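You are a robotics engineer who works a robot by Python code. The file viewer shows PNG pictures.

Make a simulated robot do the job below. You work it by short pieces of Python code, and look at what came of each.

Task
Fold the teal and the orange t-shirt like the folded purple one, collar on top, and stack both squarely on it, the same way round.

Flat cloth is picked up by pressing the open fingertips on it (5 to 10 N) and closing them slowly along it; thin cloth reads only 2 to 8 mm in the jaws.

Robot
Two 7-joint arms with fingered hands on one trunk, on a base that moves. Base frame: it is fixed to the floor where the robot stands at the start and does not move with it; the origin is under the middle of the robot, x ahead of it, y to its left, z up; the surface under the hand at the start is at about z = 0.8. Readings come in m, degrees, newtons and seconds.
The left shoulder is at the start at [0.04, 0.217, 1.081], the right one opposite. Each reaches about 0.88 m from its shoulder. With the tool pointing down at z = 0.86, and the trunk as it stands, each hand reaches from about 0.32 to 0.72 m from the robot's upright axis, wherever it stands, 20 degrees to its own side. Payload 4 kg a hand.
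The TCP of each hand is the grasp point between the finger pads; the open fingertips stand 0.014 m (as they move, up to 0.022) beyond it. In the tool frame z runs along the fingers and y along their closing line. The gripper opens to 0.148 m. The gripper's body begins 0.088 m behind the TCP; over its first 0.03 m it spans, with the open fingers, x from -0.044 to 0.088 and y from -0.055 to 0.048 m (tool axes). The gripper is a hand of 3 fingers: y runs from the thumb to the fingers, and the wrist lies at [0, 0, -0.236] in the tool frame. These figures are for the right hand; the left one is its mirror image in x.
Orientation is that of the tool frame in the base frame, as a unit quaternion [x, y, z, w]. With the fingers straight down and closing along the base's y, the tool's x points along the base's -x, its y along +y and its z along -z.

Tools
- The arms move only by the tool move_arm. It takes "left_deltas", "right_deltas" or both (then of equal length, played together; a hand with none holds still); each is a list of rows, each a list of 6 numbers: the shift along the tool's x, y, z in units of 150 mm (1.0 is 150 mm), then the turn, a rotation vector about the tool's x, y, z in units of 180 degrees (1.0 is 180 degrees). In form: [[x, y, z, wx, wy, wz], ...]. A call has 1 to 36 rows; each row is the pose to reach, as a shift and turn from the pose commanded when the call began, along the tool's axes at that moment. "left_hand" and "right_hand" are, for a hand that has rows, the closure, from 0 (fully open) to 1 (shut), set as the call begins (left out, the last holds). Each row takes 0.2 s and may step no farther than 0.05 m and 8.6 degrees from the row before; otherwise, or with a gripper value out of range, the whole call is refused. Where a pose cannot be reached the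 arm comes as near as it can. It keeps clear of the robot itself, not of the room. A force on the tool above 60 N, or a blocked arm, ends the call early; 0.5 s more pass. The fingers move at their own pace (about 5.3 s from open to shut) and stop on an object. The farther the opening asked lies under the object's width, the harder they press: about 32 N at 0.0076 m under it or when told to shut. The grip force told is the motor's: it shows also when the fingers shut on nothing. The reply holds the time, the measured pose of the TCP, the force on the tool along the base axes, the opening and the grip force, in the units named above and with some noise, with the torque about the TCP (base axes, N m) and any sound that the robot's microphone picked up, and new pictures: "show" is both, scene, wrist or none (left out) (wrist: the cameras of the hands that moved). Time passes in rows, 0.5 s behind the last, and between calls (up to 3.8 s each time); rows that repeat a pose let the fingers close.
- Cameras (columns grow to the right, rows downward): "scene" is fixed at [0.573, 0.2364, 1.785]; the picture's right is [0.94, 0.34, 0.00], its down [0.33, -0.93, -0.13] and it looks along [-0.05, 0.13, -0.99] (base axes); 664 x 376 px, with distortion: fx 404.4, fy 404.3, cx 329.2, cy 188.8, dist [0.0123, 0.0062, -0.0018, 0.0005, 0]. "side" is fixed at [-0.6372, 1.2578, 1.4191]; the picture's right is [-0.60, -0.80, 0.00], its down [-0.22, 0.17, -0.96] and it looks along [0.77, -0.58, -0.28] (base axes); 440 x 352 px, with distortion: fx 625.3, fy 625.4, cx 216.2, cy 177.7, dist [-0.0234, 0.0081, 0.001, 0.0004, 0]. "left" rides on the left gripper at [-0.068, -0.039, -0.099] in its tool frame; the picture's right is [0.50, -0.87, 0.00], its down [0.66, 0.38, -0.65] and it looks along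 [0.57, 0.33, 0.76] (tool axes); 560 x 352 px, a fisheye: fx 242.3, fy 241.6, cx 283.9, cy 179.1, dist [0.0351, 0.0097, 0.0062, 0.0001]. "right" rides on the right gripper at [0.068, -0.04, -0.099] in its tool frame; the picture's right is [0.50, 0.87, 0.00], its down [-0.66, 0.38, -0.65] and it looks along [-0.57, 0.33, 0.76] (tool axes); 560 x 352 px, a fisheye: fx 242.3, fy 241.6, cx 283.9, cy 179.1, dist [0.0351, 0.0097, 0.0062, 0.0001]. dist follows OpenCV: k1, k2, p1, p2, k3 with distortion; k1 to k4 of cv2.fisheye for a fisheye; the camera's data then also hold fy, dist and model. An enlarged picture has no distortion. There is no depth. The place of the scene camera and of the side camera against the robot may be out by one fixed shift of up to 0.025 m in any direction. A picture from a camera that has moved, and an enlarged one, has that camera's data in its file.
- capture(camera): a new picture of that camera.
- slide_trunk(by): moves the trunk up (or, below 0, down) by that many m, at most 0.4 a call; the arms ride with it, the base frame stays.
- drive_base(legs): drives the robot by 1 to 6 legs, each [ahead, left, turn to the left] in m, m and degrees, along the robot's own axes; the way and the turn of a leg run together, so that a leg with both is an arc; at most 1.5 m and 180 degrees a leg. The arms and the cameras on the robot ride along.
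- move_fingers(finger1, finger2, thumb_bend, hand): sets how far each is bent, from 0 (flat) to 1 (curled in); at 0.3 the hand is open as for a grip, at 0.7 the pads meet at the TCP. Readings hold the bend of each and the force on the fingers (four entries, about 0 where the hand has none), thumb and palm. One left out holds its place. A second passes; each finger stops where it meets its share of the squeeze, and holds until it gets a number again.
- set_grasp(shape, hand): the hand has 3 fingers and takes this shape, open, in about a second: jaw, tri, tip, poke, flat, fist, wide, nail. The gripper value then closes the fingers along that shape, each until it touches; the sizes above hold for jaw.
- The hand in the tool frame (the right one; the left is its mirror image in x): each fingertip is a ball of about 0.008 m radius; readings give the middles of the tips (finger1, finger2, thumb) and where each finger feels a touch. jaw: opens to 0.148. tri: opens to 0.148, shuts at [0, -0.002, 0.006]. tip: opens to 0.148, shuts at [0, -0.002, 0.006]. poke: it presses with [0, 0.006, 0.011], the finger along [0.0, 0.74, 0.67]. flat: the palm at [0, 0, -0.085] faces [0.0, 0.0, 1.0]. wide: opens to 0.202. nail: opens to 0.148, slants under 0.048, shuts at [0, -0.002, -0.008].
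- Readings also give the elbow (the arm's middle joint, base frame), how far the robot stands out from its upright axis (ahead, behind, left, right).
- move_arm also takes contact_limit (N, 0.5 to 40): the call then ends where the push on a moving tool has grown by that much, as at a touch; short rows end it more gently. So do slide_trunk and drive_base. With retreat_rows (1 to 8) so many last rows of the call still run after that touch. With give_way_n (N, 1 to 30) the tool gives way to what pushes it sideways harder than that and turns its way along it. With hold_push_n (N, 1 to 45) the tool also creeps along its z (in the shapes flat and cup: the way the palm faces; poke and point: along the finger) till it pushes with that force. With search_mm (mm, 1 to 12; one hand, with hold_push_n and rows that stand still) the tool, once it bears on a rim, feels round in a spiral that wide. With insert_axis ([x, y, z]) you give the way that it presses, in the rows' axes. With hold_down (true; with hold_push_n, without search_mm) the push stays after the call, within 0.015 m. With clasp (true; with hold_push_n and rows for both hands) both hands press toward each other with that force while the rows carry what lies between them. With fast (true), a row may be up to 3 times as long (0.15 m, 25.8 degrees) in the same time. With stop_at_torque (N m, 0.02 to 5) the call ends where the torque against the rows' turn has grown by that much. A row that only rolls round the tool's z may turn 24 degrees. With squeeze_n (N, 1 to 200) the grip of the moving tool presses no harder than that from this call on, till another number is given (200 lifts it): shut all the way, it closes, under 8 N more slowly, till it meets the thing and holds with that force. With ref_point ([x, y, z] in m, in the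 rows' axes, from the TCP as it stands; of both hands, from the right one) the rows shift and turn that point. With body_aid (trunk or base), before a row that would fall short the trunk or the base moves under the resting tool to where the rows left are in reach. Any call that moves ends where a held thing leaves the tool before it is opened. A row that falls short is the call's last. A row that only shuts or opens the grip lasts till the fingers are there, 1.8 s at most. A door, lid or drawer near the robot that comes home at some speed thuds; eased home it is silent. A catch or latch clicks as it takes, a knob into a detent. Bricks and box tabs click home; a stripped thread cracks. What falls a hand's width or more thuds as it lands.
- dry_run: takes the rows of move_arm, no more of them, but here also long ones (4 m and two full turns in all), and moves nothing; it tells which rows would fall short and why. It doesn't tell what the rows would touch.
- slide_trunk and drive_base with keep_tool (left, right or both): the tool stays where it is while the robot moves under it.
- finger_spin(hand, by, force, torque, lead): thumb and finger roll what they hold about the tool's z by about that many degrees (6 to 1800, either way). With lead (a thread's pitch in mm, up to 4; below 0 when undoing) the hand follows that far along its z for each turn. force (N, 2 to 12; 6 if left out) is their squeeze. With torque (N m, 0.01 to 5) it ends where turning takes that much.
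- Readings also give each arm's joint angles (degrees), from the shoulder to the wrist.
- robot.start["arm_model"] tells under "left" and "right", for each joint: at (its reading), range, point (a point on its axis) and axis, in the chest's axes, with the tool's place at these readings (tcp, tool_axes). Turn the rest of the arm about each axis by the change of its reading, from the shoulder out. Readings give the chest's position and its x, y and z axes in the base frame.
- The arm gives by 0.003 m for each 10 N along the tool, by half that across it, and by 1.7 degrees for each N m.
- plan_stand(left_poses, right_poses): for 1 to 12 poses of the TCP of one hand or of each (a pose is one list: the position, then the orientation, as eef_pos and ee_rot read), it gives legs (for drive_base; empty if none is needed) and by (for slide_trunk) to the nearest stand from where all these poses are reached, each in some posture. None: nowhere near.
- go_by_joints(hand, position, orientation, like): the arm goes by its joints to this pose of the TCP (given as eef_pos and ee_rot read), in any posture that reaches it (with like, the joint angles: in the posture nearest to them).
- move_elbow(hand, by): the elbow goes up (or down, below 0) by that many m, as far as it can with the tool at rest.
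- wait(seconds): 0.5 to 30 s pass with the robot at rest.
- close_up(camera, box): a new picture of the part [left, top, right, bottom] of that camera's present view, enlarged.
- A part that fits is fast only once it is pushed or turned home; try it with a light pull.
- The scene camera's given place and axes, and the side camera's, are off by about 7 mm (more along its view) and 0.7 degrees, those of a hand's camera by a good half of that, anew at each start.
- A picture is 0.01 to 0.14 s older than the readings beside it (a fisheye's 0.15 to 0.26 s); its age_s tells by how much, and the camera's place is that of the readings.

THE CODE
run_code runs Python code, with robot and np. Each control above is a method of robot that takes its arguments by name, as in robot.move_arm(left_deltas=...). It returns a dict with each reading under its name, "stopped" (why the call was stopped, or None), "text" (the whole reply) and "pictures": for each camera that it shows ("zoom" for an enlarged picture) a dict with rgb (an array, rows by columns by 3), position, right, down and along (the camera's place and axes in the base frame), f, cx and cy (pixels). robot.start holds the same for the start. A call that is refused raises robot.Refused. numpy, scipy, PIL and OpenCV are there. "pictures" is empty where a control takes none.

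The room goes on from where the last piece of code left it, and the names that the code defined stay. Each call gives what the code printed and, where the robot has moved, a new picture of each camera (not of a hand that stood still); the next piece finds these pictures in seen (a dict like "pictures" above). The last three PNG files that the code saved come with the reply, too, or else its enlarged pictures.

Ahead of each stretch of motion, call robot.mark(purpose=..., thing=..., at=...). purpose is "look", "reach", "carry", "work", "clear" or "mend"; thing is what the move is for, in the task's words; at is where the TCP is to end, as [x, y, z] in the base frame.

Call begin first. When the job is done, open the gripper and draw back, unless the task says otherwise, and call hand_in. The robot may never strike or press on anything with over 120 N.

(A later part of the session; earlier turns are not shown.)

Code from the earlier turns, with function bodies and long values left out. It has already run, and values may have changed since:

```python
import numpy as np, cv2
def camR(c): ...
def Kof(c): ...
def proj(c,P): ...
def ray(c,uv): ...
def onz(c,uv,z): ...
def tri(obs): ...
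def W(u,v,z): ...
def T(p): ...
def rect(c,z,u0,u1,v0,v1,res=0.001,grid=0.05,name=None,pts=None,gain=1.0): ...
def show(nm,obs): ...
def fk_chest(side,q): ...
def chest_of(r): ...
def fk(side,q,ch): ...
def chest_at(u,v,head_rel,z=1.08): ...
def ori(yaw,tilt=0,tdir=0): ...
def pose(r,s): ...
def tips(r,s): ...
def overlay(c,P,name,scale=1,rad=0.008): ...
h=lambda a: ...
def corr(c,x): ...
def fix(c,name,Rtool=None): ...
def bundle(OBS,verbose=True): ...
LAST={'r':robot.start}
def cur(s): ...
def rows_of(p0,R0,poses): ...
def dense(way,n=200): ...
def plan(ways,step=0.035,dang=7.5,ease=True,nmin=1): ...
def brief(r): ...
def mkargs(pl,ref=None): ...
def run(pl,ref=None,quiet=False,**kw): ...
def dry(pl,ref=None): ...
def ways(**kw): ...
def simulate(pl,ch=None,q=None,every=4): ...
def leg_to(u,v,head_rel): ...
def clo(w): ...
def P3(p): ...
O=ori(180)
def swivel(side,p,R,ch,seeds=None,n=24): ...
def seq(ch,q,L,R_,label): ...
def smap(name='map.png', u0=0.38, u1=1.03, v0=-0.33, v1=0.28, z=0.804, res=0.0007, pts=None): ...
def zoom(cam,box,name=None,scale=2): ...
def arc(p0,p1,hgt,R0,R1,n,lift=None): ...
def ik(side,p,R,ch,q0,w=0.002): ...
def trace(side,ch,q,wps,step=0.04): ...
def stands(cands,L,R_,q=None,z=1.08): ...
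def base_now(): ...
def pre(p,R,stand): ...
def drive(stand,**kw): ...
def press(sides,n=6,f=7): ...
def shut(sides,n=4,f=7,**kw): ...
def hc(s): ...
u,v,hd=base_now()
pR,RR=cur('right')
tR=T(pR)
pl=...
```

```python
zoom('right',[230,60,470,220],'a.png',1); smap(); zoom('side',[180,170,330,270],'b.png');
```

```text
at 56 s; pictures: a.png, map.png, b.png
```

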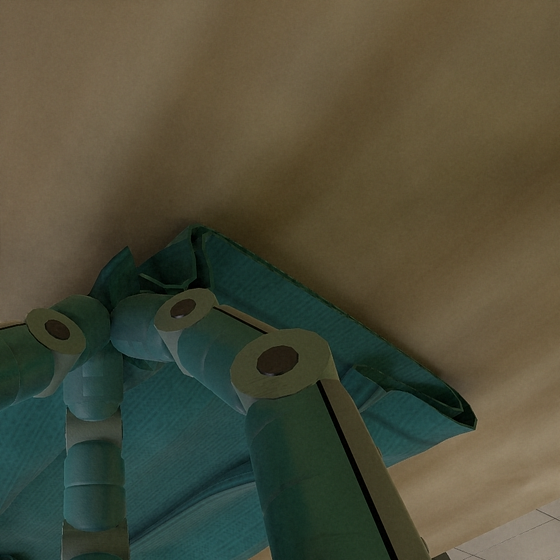

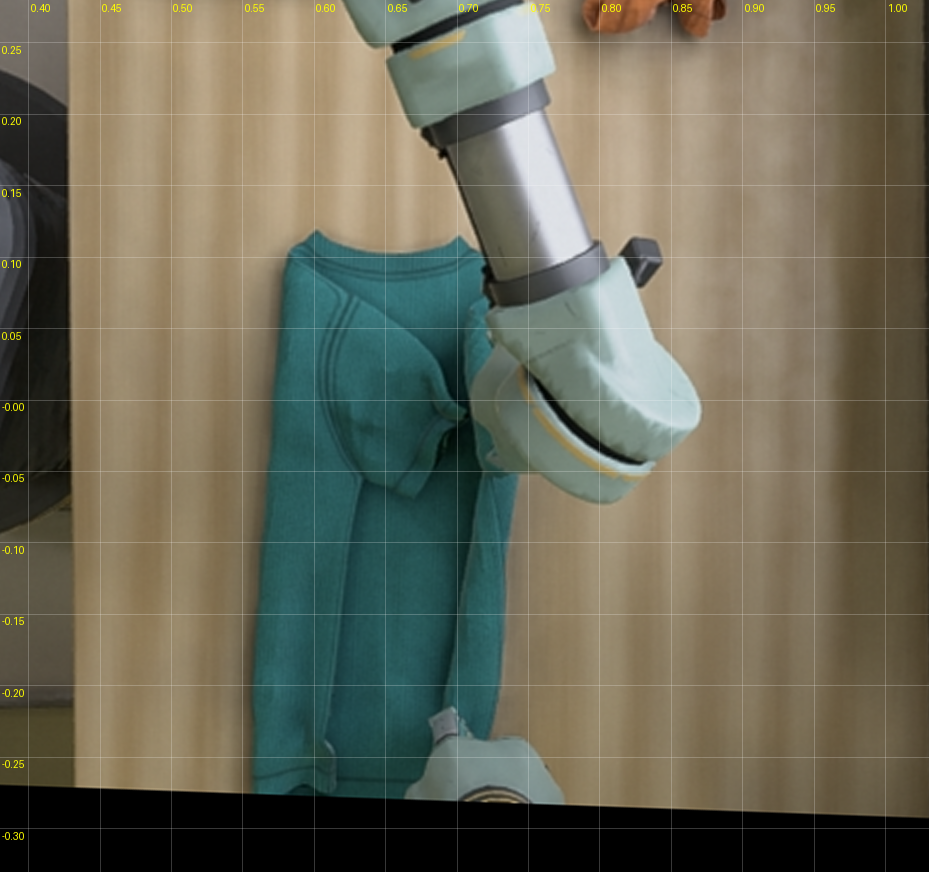

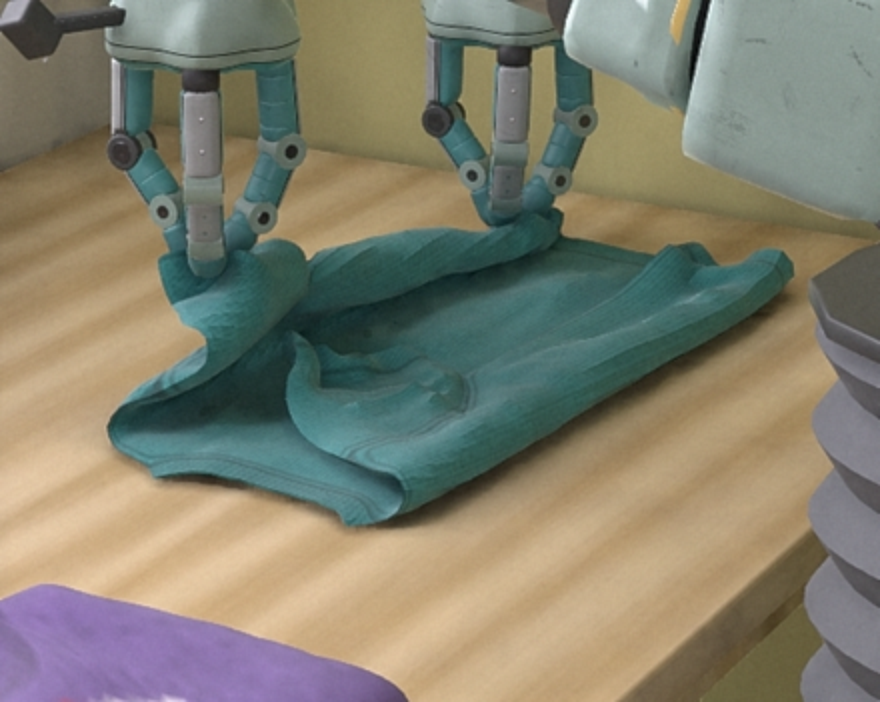

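```python
pl=plan(ways(left=[(W(0.725,0.006,0.905),ori(180,22,0)),(W(0.655,0.010,0.848),ori(180,40,0))]),step=0.014,dang=4)
simulate(pl)
r=run(pl); zoom('right',[230,60,470,220],'a.png',1); smap(); zoom('side',[180,170,330,270],'b.png');
```

```text
left rows 14 worst 0.0000 q [107, 13, -121, 121, -153, 100, 102] elbow end [0.601 0.228 1.173] elbow v [0.228 0.275] zmin 1.156
l uvz [0.6546 0.0099 0.8487] yaw -179.9 z [ 0.64  0.   -0.77] F [-0.   1.   1.3] w 0.0003 g 32.0 elb [0.597 0.228 1.18 ] q [108, 13, -122, 121, -152, 100, 103]
r uvz [ 0.7055 -0.2431  0.8358] yaw 179.8 z [-0. -0. -1.] F [-0.2  0.5 -0.3] w 0.0 g 32.0 elb [ 0.43  -0.287  1.124] q [99, 12, -115, 51, -96, 93, -12]
t 59.4 base [0.139 0.098] head -19.3 chest z 1.0805
   left joints allow a turn about the tool's z of [300.0, -80.0]
at 60 s; pictures: scene, left, side, a.png, map.png, b.png
```

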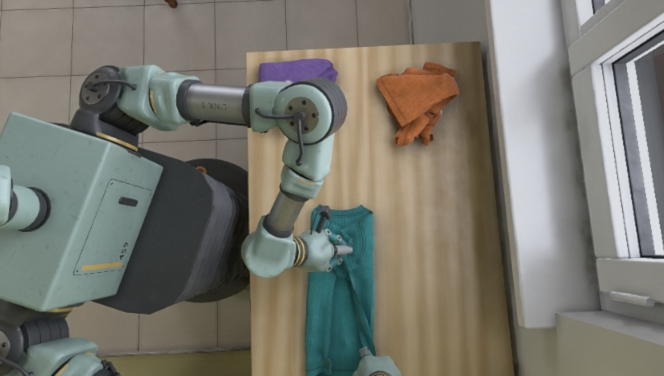

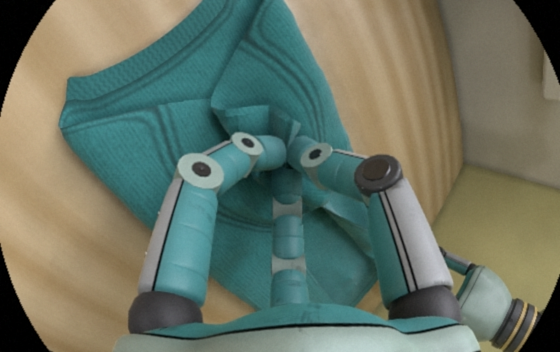

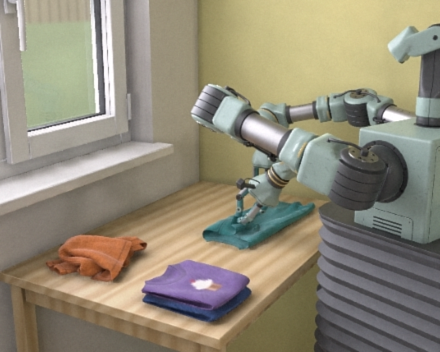

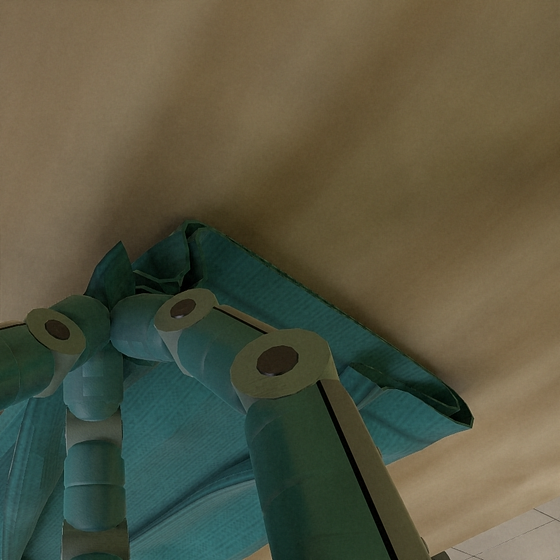

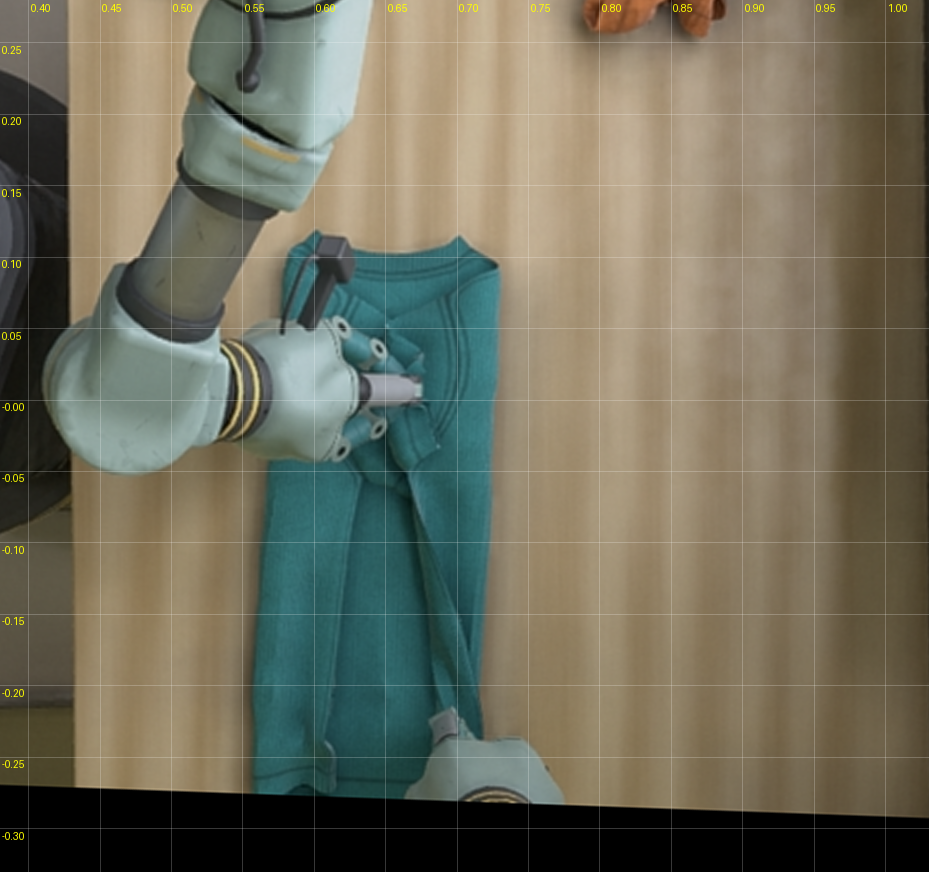

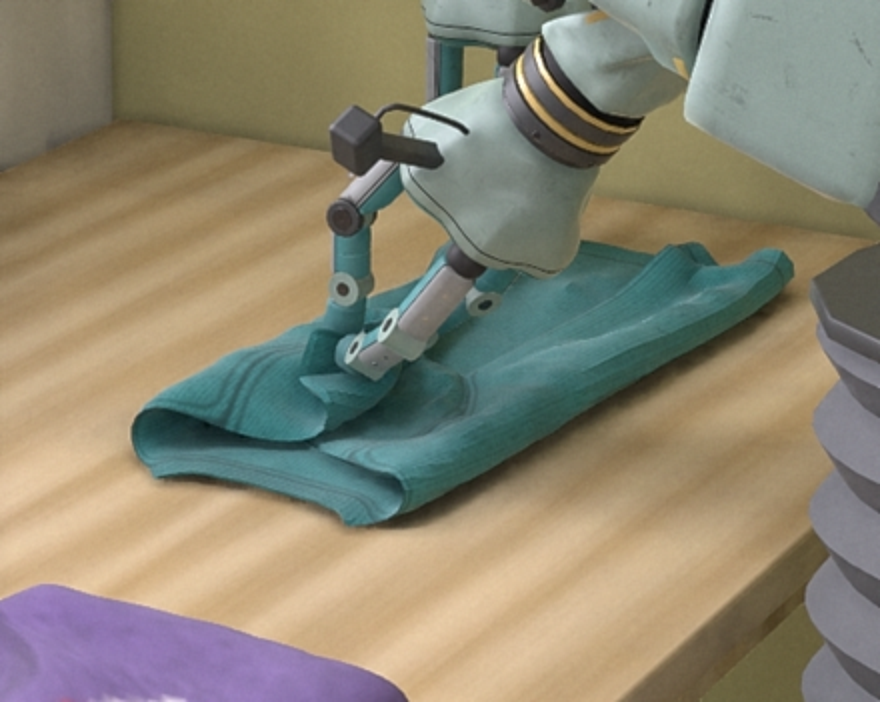

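```python
pl=plan(ways(left=[(W(0.640,0.010,0.853),ori(180,33,0)),(W(0.600,0.008,0.858),ori(180,14,0)),(W(0.600,-0.02,0.91),ori(170,0,0))],
             right=[(W(0.690,-0.243,0.835),ori(180,4,180)),(W(0.650,-0.243,0.837),ori(180,14,180)),(W(0.635,-0.235,0.88),ori(175,18,180))]),step=0.014,dang=4.5)
pl={s:[cur(s)]*2+pl[s] for s in pl}
simulate(pl); dry(pl)
robot.mark(purpose='clear',thing='teal t-shirt',at=P3(W(0.600,-0.02,0.91)))
r=run(pl,left_hand=clo(0.042),right_hand=clo(0.042)); smap(); zoom('side',[180,170,330,270],'b.png');
```

```text
left rows 14 worst 0.0000 q [107, 18, -102, 99, -104, 97, 57] elbow end [0.601 0.257 1.181] elbow v [0.228 0.27 ] zmin 1.164
right rows 14 worst 0.0000 q [104, 9, -123, 49, -93, 116, -21] elbow end [ 0.435 -0.272  1.152] elbow v [-0.285 -0.272] zmin 1.118
every row is in reach
left fingertips at the last pose, as now bent (base frame): [[0.556, 0.213, 0.904], [0.56, 0.197, 0.904], [0.57, 0.207, 0.903]]
right fingertips at the last pose, as now bent (base frame): [[0.672, 0.01, 0.876], [0.674, 0.026, 0.876], [0.68, 0.021, 0.872]]
l uvz [ 0.5994 -0.0196  0.9096] yaw 169.9 z [ 0.  0. -1.] F [-0.1 -0.2  0.1] w 0.0426 g 0.0 elb [0.598 0.259 1.188] q [109, 18, -103, 100, -103, 96, 58]
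r uvz [ 0.6355 -0.2344  0.88  ] yaw 174.6 z [-0.31  0.   -0.95] F [1.5 0.2 0.3] w 0.0426 g 0.0 elb [ 0.431 -0.274  1.156] q [104, 10, -123, 51, -93, 116, -20]
t 64.0 base [0.139 0.098] head -19.3 chest z 1.0798
   left joints allow a turn about the tool's z of [230.0, -150.0]
   right joints allow a turn about the tool's z of [190.0, -150.0]
at 64 s; pictures: scene, right, left, side, map.png, b.png
```

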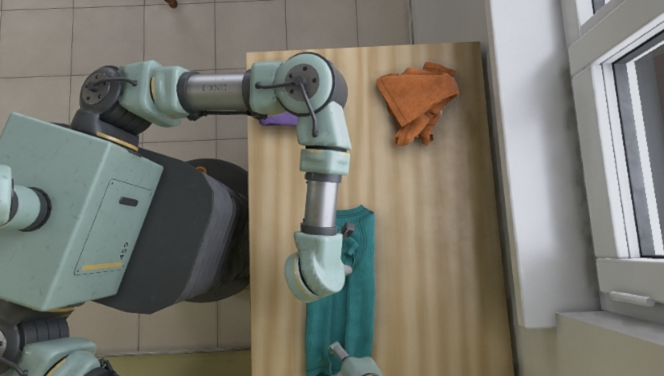

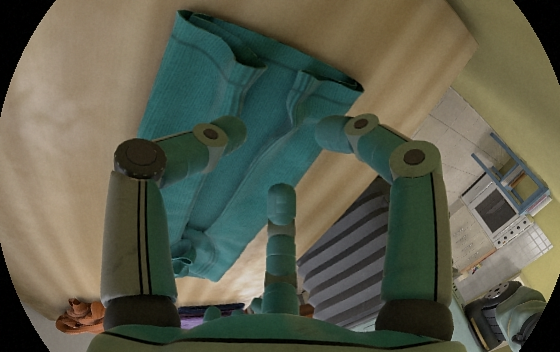

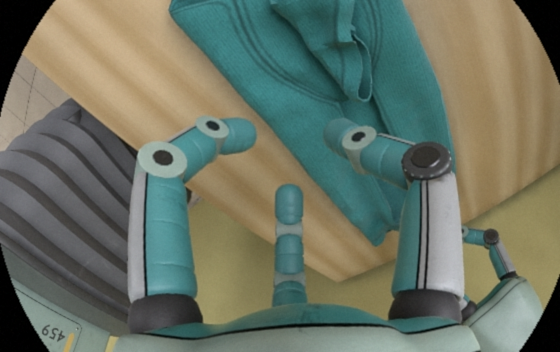

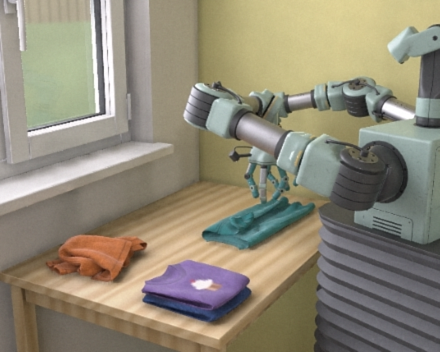

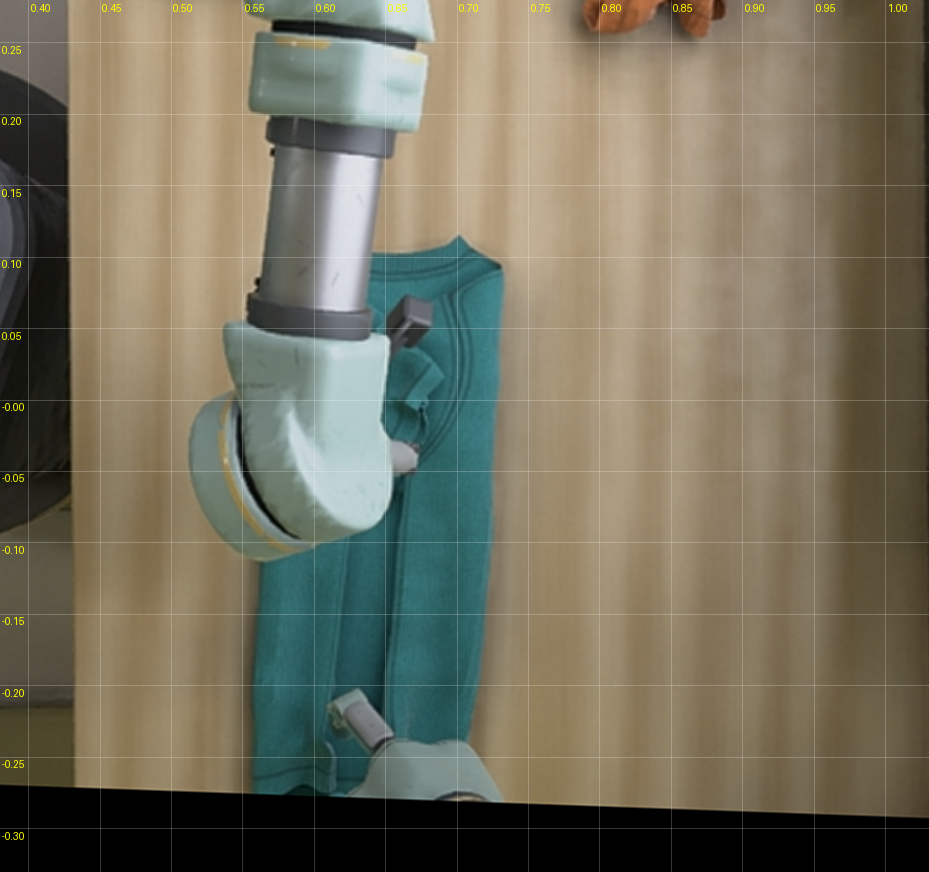

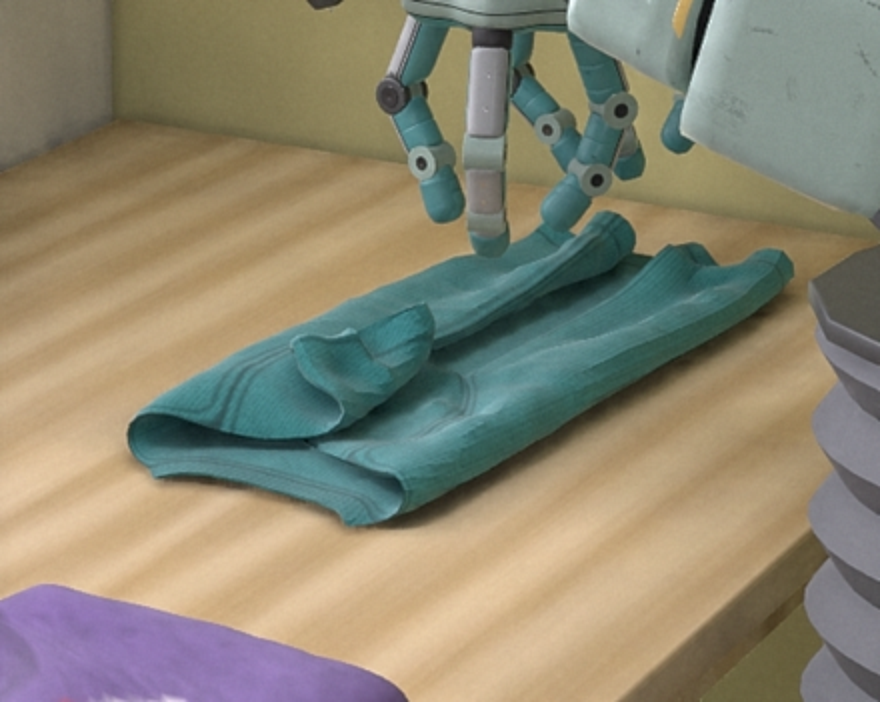

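```python
zr=zoom('right',[130,0,390,290],'a.png',1); zl=zoom('left',[160,0,460,260],'b.png',1)
rect(hc('right'),0.808,0.50,0.78,-0.33,0.15,res=0.0005,grid=0.02,name='c.png',gain=1.4);
```

```text
at 64 s; pictures: a.png, b.png, c.png
```

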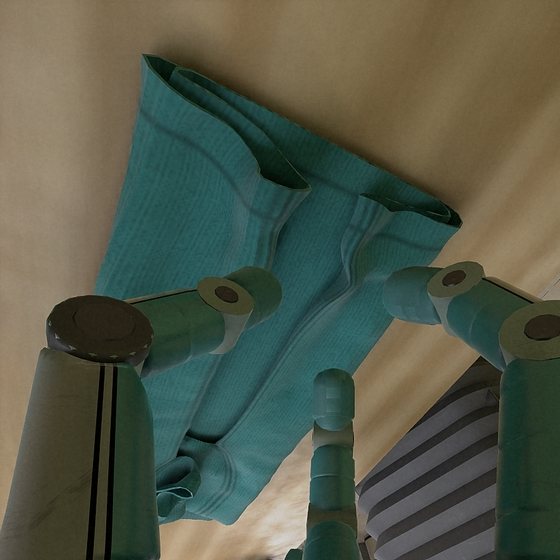

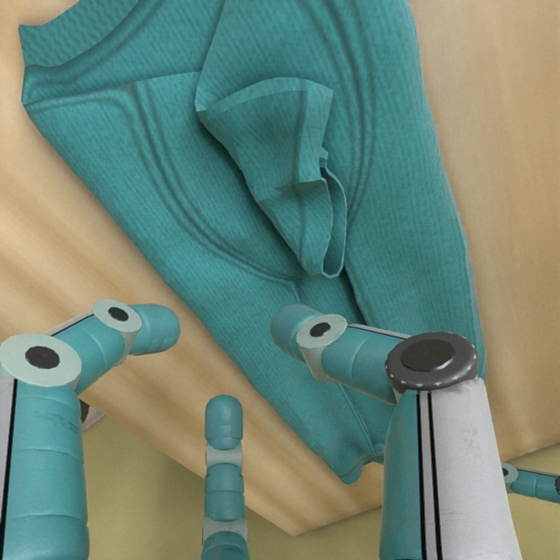

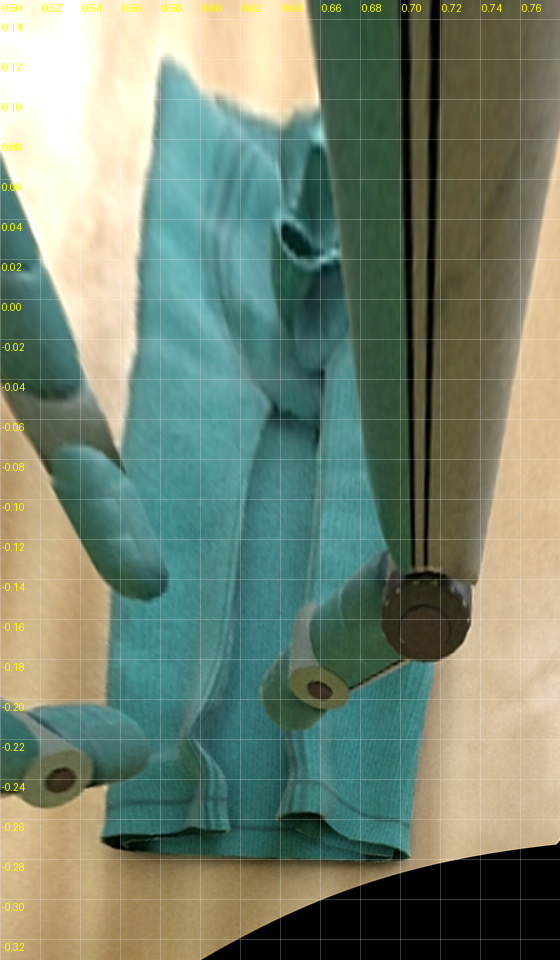

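```python
zs=zoom('side',[180,170,330,270])
for nm,a,b in [('A',(296,340),(333,90)),('B',(429,306),(335,277)),('fold top',(345,410),(197,110)),('near shoulder',(403,485),(23,102))]:
    show(nm,[(zs,h(a)),(zl,b)])
```

```text
A [0.688 0.016 0.838] [0.632 0.273 0.838] [0.001 0.001]
B [ 0.654 -0.052  0.84 ] [0.626 0.197 0.84 ] [0.0012 0.0012]
fold top [0.644 0.047 0.822] [0.579 0.284 0.822] [0.0001 0.0001]
near shoulder [0.585 0.099 0.815] [0.506 0.311 0.815] [0.0002 0.0002]
at 64 s; pictures: 107_zoom.png
```

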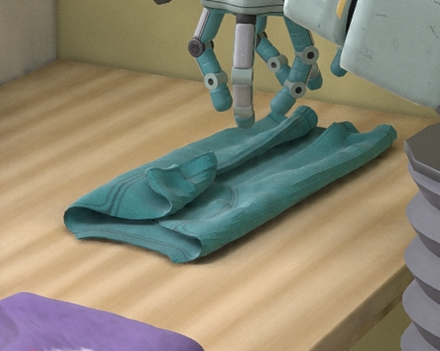

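```python
Os=ori(172)
pl=plan(ways(left=[(W(0.690,-0.02,0.885),Os),(W(0.722,-0.017,0.846),Os),(W(0.690,-0.014,0.839),Os),(W(0.612,-0.008,0.841),Os),(W(0.600,-0.02,0.89),ori(165))]),step=0.02)
simulate(pl)
robot.mark(purpose='mend',thing='teal t-shirt: smooth the far sleeve',at=P3(W(0.612,-0.008,0.841)))
r=run(pl); zoom('left',[160,0,460,260],'a.png',1); zoom('side',[180,170,330,270],'b.png');
```

```text
left rows 17 worst 0.0000 q [106, 18, -104, 99, -104, 94, 54] elbow end [0.604 0.255 1.173] elbow v [0.234 0.265] zmin 1.132
l uvz [ 0.6005 -0.0203  0.8896] yaw 164.9 z [ 0.  0. -1.] F [-0.1  0.1 -0.1] w 0.0426 g 0.0 elb [0.601 0.257 1.175] q [107, 18, -104, 100, -104, 94, 54]
r uvz [ 0.6355 -0.2346  0.8797] yaw 174.6 z [-0.31  0.   -0.95] F [1.3 0.1 0.1] w 0.0426 g 0.0 elb [ 0.431 -0.274  1.156] q [104, 10, -123, 51, -93, 116, -20]
t 68.1 base [0.139 0.098] head -19.3 chest z 1.0798
   left joints allow a turn about the tool's z of [220.0, -150.0]
at 68 s; pictures: scene, left, side, a.png, b.png
```

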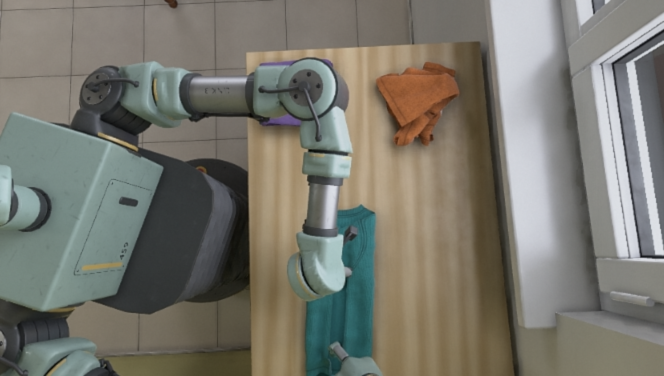

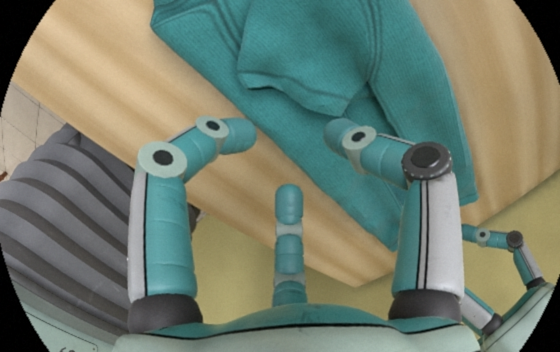

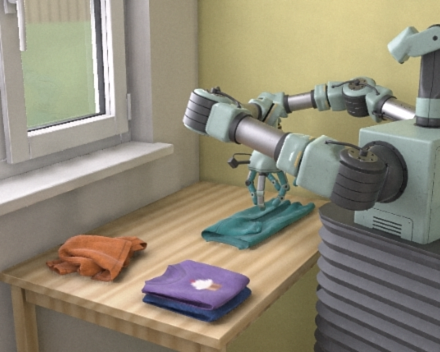

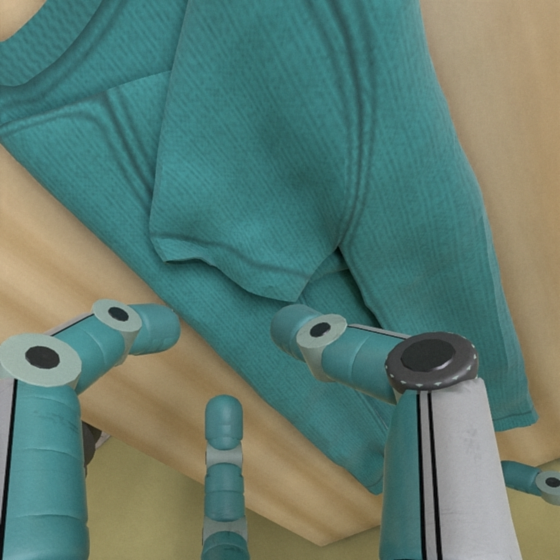

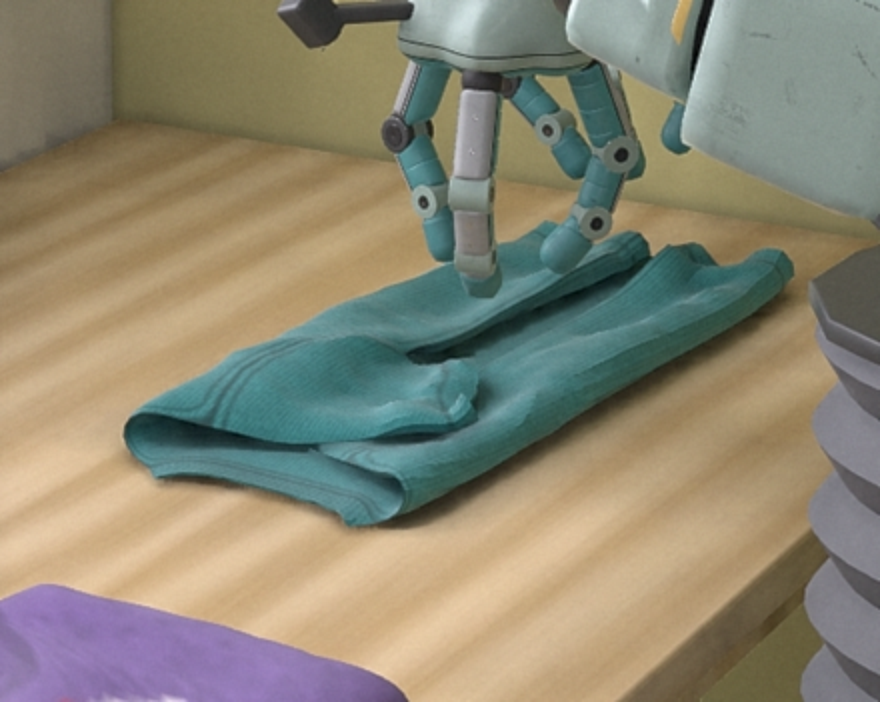

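```python
def orit(yaw,du=0,dv=0):
    """fingers lean by du toward +u and dv toward +v (degrees)"""
    t=np.hypot(du,dv); return ori(yaw,t,np.degrees(np.arctan2(dv,du)))
Lw=[(W(0.690,-0.268,0.87),orit(150,-3)),(W(0.690,-0.268,0.816),orit(150,-3)),(W(0.70,-0.09,0.98),orit(150,-5))]
Rw=[(W(0.568,-0.262,0.87),orit(132,3)),(W(0.568,-0.262,0.816),orit(132,3)),(W(0.58,-0.085,0.98),orit(132,5))]
c=[(0.18,0.125,-50),(0.18,0.13,-55),(0.185,0.12,-45),(0.185,0.14,-50)]
res=stands(c,Lw,Rw)
SA=c[0]
for tl_ in (0,3,6):
    pl={'left':[pre(W(0.690,-0.268,0.87),orit(150,-tl_),SA),pre(W(0.690,-0.268,0.816),orit(150,-tl_),SA)],'right':[pre(W(0.568,-0.262,0.87),orit(132,tl_),SA),pre(W(0.568,-0.262,0.816),orit(132,tl_),SA)]}
    print(tl_); dry(pl)
print([T(pl[s][0][0]) for s in pl])
```

```text
(0.18, 0.125, -50) | l elb v 0.00..0.19 zmin 1.11 q2 14..43 q4 52..93 q6 94..108 q7 23..48 err 0.000 | r elb v -0.34..-0.23 zmin 1.12 q2 -10..8 q4 54..79 q6 85..111 q7 -10..54 err 0.000
(0.18, 0.13, -55) | l elb v 0.00..0.19 zmin 1.11 q2 20..50 q4 59..95 q6 93..109 q7 28..49 err 0.000 | r elb v -0.33..-0.21 zmin 1.11 q2 -16..8 q4 53..73 q6 86..112 q7 -12..49 err 0.000
(0.185, 0.12, -45) | l elb v 0.00..0.19 zmin 1.10 q2 7..37 q4 46..90 q6 94..107 q7 20..47 err 0.000 | r elb v -0.34..-0.25 zmin 1.12 q2 -5..9 q4 57..86 q6 85..110 q7 -6..60 err 0.000
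(0.185, 0.14, -50) | l elb v 0.00..0.19 zmin 1.10 q2 11..41 q4 47..92 q6 94..107 q7 21..48 err 0.000 | r elb v -0.32..-0.22 zmin 1.12 q2 -8..8 q4 54..80 q6 85..111 q7 -10..53 err 0.000
0
every row is in reach
left fingertips at the last pose, as now bent (base frame): [[0.691, 0.328, 0.811], [0.711, 0.282, 0.811], [0.741, 0.322, 0.811]]
right fingertips at the last pose, as now bent (base frame): [[0.623, 0.19, 0.81], [0.617, 0.24, 0.81], [0.663, 0.219, 0.81]]
3
every row is in reach
left fingertips at the last pose, as now bent (base frame): [[0.691, 0.328, 0.811], [0.711, 0.282, 0.812], [0.741, 0.322, 0.809]]
right fingertips at the last pose, as now bent (base frame): [[0.623, 0.191, 0.808], [0.618, 0.24, 0.81], [0.664, 0.219, 0.811]]
6
every row is in reach
left fingertips at the last pose, as now bent (base frame): [[0.691, 0.328, 0.811], [0.711, 0.282, 0.813], [0.74, 0.321, 0.808]]
right fingertips at the last pose, as now bent (base frame): [[0.623, 0.191, 0.807], [0.618, 0.241, 0.811], [0.664, 0.219, 0.812]]
[array([0.77809294, 0.02044825, 0.87      ]), array([ 0.67012771, -0.03667887,  0.87      ])]
at 68 s; pictures: scene, side
```

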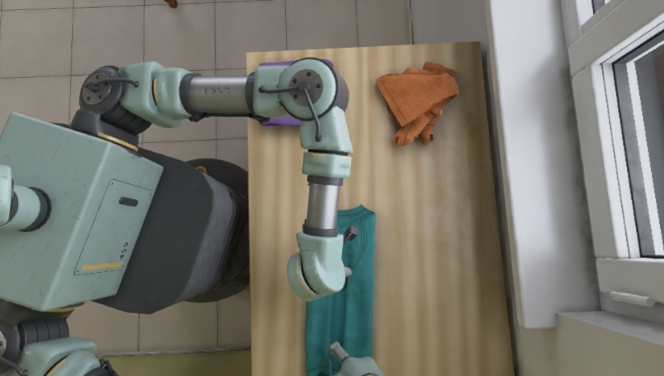

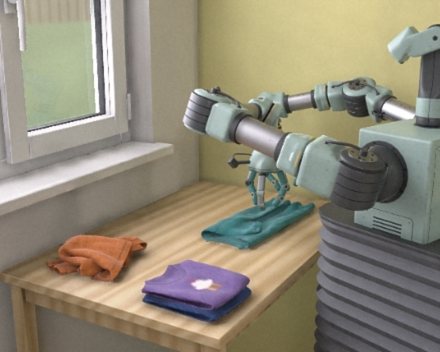

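```python
for d in (0.04,0.08,0.10):
    pl={'left':[pre(W(0.690,-0.268,0.87),orit(150),SA)],'right':[pre(W(0.690-d,-0.262,0.87),orit(132),SA)]}
    print(d,robot.dry_run(**mkargs(pl))['text'].split('\n')[0:2])
for SA in [(0.18,0.125,-50),(0.18,0.145,-52),(0.18,0.15,-56)]:
    ch=chest_at(*SA); print(SA)
    for s,wp in (('left',Lw),('right',Rw)):
        q=np.array(LAST['r'][s+'_joint angles'])
        for w in wp:
            q,ev,qs,e=trace(s,ch,q,[w]); print('  ',s,np.round(q).astype(int),np.round(ev[-1],3),round(e,4))
```

```text
0.04 ['right hand would fall short: row 1 (row 1: the arm would meet the other arm; short by 0.105 m and 8.0 degrees; no clear posture reaches the last pose from here; it does with the base 0.0 m ahead and 0.1 to the left; it does with the tool turned by [30.0, 3.0, 0.0] degrees about the base axes; with body_aid the robot looks for a place from which the rows are in reach)', 'left fingertips at the last pose, as now bent (base frame): [[0.691, 0.328, 0.865], [0.711, 0.282, 0.865], [0.741, 0.322, 0.865]]']
0.08 ['right hand would fall short: row 1 (row 1: the arm would meet the other arm; short by 0.076 m and 7.0 degrees; the last pose is in reach with the trunk moved by -0.1 m; with body_aid the robot looks for a place from which the rows are in reach)', 'left fingertips at the last pose, as now bent (base frame): [[0.691, 0.328, 0.865], [0.711, 0.282, 0.865], [0.741, 0.322, 0.865]]']
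0.1 ['right hand would fall short: row 1 (row 1: the arm would meet the other arm; short by 0.018 m and 2.0 degrees; the last pose is in reach with the trunk moved by -0.1 m; with body_aid the robot looks for a place from which the rows are in reach)', 'left fingertips at the last pose, as now bent (base frame): [[0.691, 0.328, 0.865], [0.711, 0.282, 0.865], [0.741, 0.322, 0.865]]']
(0.18, 0.125, -50)
   left [ 100   15 -110   52  -99   99   24] [0.648 0.005 1.133] 0.0
   left [  94   15 -110   52 -100   94   26] [0.65  0.002 1.1  ] 0.0
   left [ 118   44 -111   91  -99  108   29] [0.709 0.189 1.208] 0.0
   right [ 102    1 -107   70 -100   91   36] [ 0.283 -0.305  1.15 ] 0.0
   right [  97    1 -109   70 -102   86   39] [ 0.288 -0.307  1.116] 0.0
   right [115 -11 -96  78 -96  97  55] [ 0.319 -0.226  1.225] 0.0
(0.18, 0.145, -52)
   left [  99   14 -110   47  -99  100   22] [0.64  0.003 1.129] 0.0
   left [  94   14 -110   47 -100   95   24] [6.410e-01 1.000e-03 1.096e+00] 0.0
   left [ 118   43 -111   89  -99  108   29] [0.711 0.189 1.207] 0.0
   right [ 102   -1 -108   64  -99   91   30] [ 0.28  -0.278  1.147] 0.0
   right [  96   -1 -109   64 -101   87   33] [ 0.284 -0.281  1.112] 0.0
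   right [114 -12 -97  75 -96  97  50] [ 0.309 -0.208  1.224] 0.0
(0.18, 0.15, -56)
   left [ 100   20 -111   53  -99   99   25] [0.656 0.006 1.133] 0.0
   left [  95   20 -110   53 -100   94   28] [0.658 0.003 1.101] 0.0
   left [ 120   48 -112   92 -101  109   31] [0.72  0.189 1.203] 0.0
   right [ 101   -7 -108   56  -97   92   25] [ 0.279 -0.254  1.141] 0.0
   right [  96   -7 -110   56 -100   88   27] [ 0.282 -0.256  1.107] 0.0
   right [115 -16 -97  70 -95  98  46] [ 0.301 -0.19   1.222] 0.0
at 68 s; pictures: scene, side
```

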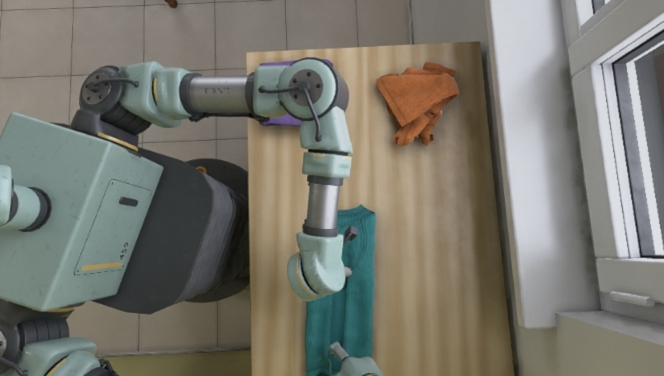

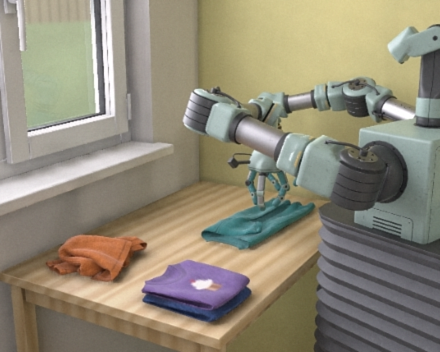

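```python
Lw2=Lw+[(W(0.712,0.085,0.84),orit(150,-5)),(W(0.712,0.085,0.818),orit(150,-3))]
Rw2=Rw+[(W(0.592,0.09,0.84),orit(132,5)),(W(0.592,0.09,0.818),orit(132,3))]
for SA in [(0.185,0.145,-47),(0.185,0.155,-50),(0.18,0.145,-52)]:
    ch=chest_at(*SA); print(SA)
    for s,wp in (('left',Lw2),('right',Rw2)):
        q=np.array(LAST['r'][s+'_joint angles'])
        for w in wp:
            q,ev,qs,e=trace(s,ch,q,[w]); print('  ',s,np.round(q).astype(int),np.round(ev[-1],3),round(e,4))
    pl={'left':[pre(*w,SA) for w in Lw2],'right':[pre(*w,SA) for w in Rw2]}
    print(robot.dry_run(**mkargs(pl))['text'].split('\n')[0])
```

```text
(0.185, 0.145, -47)
   left [  98    4 -110   36  -99  103   15] [ 0.613 -0.004  1.12 ] 0.0
   left [  92    4 -110   36  -99   98   17] [ 0.615 -0.005  1.088] 0.0
   left [ 116   36 -109   85  -98  108   27] [0.702 0.189 1.209] 0.0
   left [ 108   66 -116  114 -110   94   34] [0.718 0.359 1.125] 0.0
   left [ 106   65 -116  115 -113   91   38] [0.72  0.357 1.117] 0.0
   right [ 102    7 -108   73 -100   90   36] [ 0.283 -0.304  1.151] 0.0
   right [  97    7 -109   72 -103   86   39] [ 0.288 -0.307  1.117] 0.0
   right [114  -5 -97  82 -97  97  56] [ 0.321 -0.23   1.227] 0.0
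   right [  88  -22  -90   85 -128  102   76] [ 0.395 -0.154  1.072] 0.0093
   right [  84  -22  -90   83 -132  104   74] [ 0.394 -0.153  1.047] 0.0112
right hand would fall short: row 4, 5 (row 4: joint 2 at its end (1 is at the shoulder); short by 0.022 m and 0.0 degrees; no clear posture reaches the last pose from here; it does with the base 0.071 m ahead and 0.071 to the left; it does with the tool turned by [10.0, 11.0, 1.0] degrees about the base axes; with body_aid the robot looks for a place from which the rows are in reach)
(0.185, 0.155, -50)
   left [  98    7 -110   39  -99  102   17] [ 6.210e-01 -1.000e-03  1.122e+00] 0.0
   left [  93    7 -110   39  -99   97   19] [ 0.623 -0.003  1.089] 0.0
   left [ 117   39 -110   86  -99  108   29] [0.708 0.189 1.208] 0.0
   left [ 110   69 -116  115 -110   95   35] [0.725 0.36  1.122] 0.0
   left [ 107   68 -117  117 -114   92   39] [0.726 0.358 1.115] 0.0
   right [ 102    3 -108   67  -99   91   31] [ 0.28  -0.282  1.148] 0.0
   right [  97    3 -109   67 -102   86   34] [ 0.284 -0.285  1.114] 0.0
   right [114  -8 -98  78 -96  97  52] [ 0.312 -0.213  1.226] 0.0
   right [  88  -22  -90   86 -127  100   75] [ 0.379 -0.155  1.071] 0.0136
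   right [  84  -22  -90   84 -131  103   73] [ 0.378 -0.154  1.046] 0.0156
right hand would fall short: row 4, 5 (row 4: joint 2 at its end (1 is at the shoulder); short by 0.038 m and 0.0 degrees; no clear posture reaches the last pose from here; it does with the base 0.071 m ahead and 0.071 to the left; it does with the tool turned by [10.0, 11.0, 1.0] degrees about the base axes; with body_aid the robot looks for a place from which the rows are in reach)
(0.18, 0.145, -52)
   left [  99   14 -110   47  -99  100   22] [0.64  0.003 1.129] 0.0
   left [  94   14 -110   47 -100   95   24] [6.410e-01 1.000e-03 1.096e+00] 0.0
   left [ 118   43 -111   89  -99  108   29] [0.711 0.189 1.207] 0.0
   left [ 112   73 -118  117 -112   97   33] [0.719 0.361 1.117] 0.0
   left [ 109   73 -119  118 -115   93   37] [0.72  0.358 1.111] 0.0
   right [ 102   -1 -108   64  -99   91   30] [ 0.28  -0.278  1.147] 0.0
   right [  96   -1 -109   64 -101   87   33] [ 0.284 -0.281  1.112] 0.0
   right [114 -12 -97  75 -96  97  50] [ 0.309 -0.208  1.224] 0.0
   right [  88  -22  -90   87 -126   96   76] [ 0.363 -0.171  1.068] 0.0234
   right [  83  -22  -90   86 -130   99   74] [ 0.362 -0.17   1.042] 0.0253
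right hand would fall short: row 4, 5 (row 4: joint 2 at its end (1 is at the shoulder); short by 0.075 m and 0.0 degrees; no clear posture reaches the last pose from here; it does with the base 0.0 m ahead and 0.1 to the left; it does with the tool turned by [15.0, 2.0, 1.0] degrees about the base axes; with body_aid the robot looks for a place from which the rows are in reach)
at 68 s; pictures: scene, side
```

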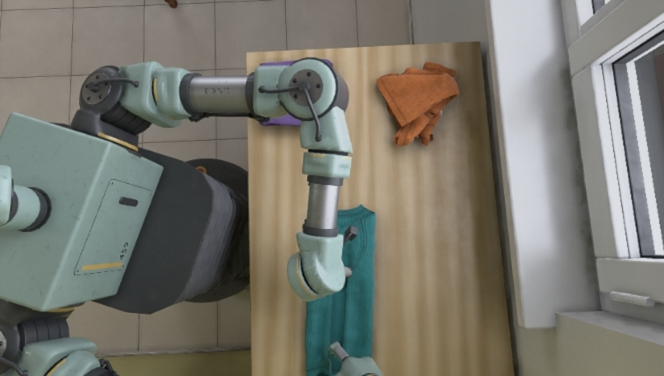

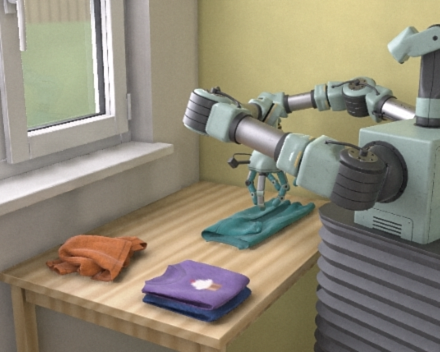

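```python
SA=(0.18,0.148,-52)
OL=orit(156,-2); OR=orit(134,2)
tL=(W(0.690,-0.262,0.875),OL); tR=(W(0.566,-0.255,0.875),OR)
pl=plan(ways(left=[pre(*tL,SA)],right=[pre(*tR,SA)]),step=0.035)
print([T(pl[s][-1][0]) for s in pl]); simulate(pl); t=robot.dry_run(**mkargs(pl))['text']; print(t)
if t.startswith('every'):
    robot.mark(purpose='reach',thing='teal t-shirt, hem corners',at=P3(tR[0]))
    r=run(pl); r=drive(SA)
```

```text
[array([0.78959395, 0.02849645, 0.875     ]), array([ 0.68146493, -0.03260278,  0.875     ])]
left rows 7 worst 0.0000 q [101, 16, -110, 53, -100, 100, 31] elbow end [0.609 0.239 1.137] elbow v [0.239 0.267] zmin 1.137
right rows 7 worst 0.0000 q [103, -1, -108, 66, -99, 92, 30] elbow end [ 0.457 -0.208  1.152] elbow v [-0.27  -0.208] zmin 1.152
every row is in reach
left fingertips at the last pose, as now bent (base frame): [[0.697, 0.336, 0.87], [0.722, 0.293, 0.87], [0.746, 0.337, 0.869]]
right fingertips at the last pose, as now bent (base frame): [[0.633, 0.198, 0.868], [0.625, 0.247, 0.869], [0.672, 0.229, 0.87]]
l uvz [0.7898 0.0295 0.8753] yaw -171.5 z [-0.03 -0.02 -1.  ] F [0.  0.1 0. ] w 0.0426 g 0.1 elb [0.608 0.245 1.141] q [101, 16, -110, 55, -100, 99, 33]
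r uvz [ 0.6805 -0.0327  0.8744] yaw 166.9 z [ 0.03  0.02 -1.  ] F [-0.4  0.6 -0.2] w 0.0426 g 0.1 elb [ 0.453 -0.211  1.158] q [104, 0, -108, 68, -98, 91, 31]
t 71.0 base [0.139 0.098] head -19.3 chest z 1.0798
   left joints allow a turn about the tool's z of [200.0, -140.0]
   right joints allow a turn about the tool's z of [140.0, -200.0]
l uvz [ 0.6926 -0.258   0.8756] yaw 156.3 z [-0.03 -0.   -1.  ] F [0.  0.  0.3] w 0.0426 g 0.2 elb [0.653 0.021 1.141] q [101, 16, -110, 55, -100, 99, 33]
r uvz [ 0.5668 -0.2521  0.8746] yaw 134.5 z [ 0.04 -0.   -1.  ] F [ 0.   0.3 -0.1] w 0.0426 g 0.2 elb [ 0.28  -0.281  1.158] q [104, 0, -108, 69, -98, 91, 31]
t 73.0 base [0.178 0.148] head -51.3 chest z 1.0798
at 73 s; pictures: scene, right, left, side
```

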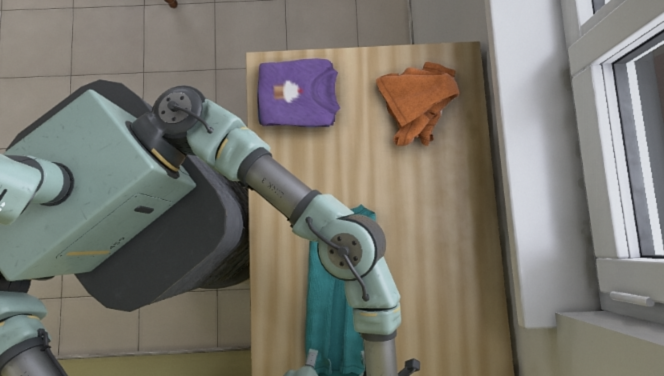

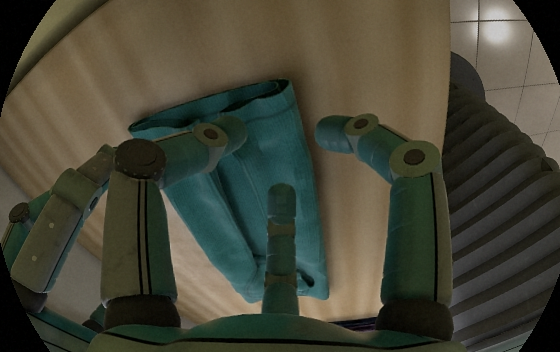

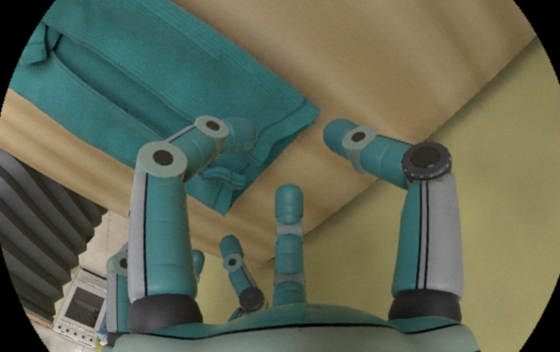

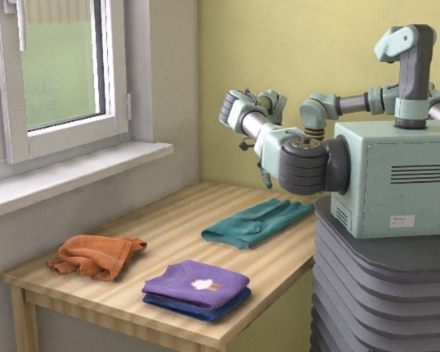

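```python
cr,cl=hc('right'),hc('left')
show('near',[(cr,(290,81)),(cl,(223,215))]); show('far',[(cr,(128,128)),(cl,(320,112))])
N=T(onz(cr,(290,81),0.808)); F=T(onz(cl,(320,112),0.806)); print(N,F)
gR=W(N[0]+0.015,N[1]+0.011,0.830); gL=W(F[0]-0.014,F[1]+0.012,0.830); print(T(gR),T(gL))
pl=plan(ways(left=[(gL,OL)],right=[(gR,OR)]),step=0.02); simulate(pl); t=robot.dry_run(**mkargs(pl))['text']; print(t)
```

```text
near [ 0.558 -0.275  0.813] [ 0.62  -0.045  0.813] [0.0006 0.0006]
far [ 0.708 -0.278  0.808] [0.761 0.007 0.808] [0. 0.]
[ 0.5590041  -0.27368249  0.808     ] [ 0.70733056 -0.27932421  0.806     ]
[ 0.5740041  -0.26268249  0.83      ] [ 0.69333056 -0.26732421  0.83      ]
left rows 4 worst 0.0000 q [96, 14, -110, 49, -100, 96, 31] elbow end [0.647 0.004 1.107] elbow v [0.004 0.014] zmin 1.107
right rows 4 worst 0.0000 q [98, -2, -110, 63, -100, 89, 30] elbow end [ 0.293 -0.28   1.122] elbow v [-0.282 -0.28 ] zmin 1.122
every row is in reach
left fingertips at the last pose, as now bent (base frame): [[0.729, 0.036, 0.824], [0.727, -0.014, 0.825], [0.771, 0.01, 0.823]]
right fingertips at the last pose, as now bent (base frame): [[0.608, -0.046, 0.823], [0.627, 0.0, 0.824], [0.657, -0.041, 0.825]]
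at 73 s; pictures: scene, side
```

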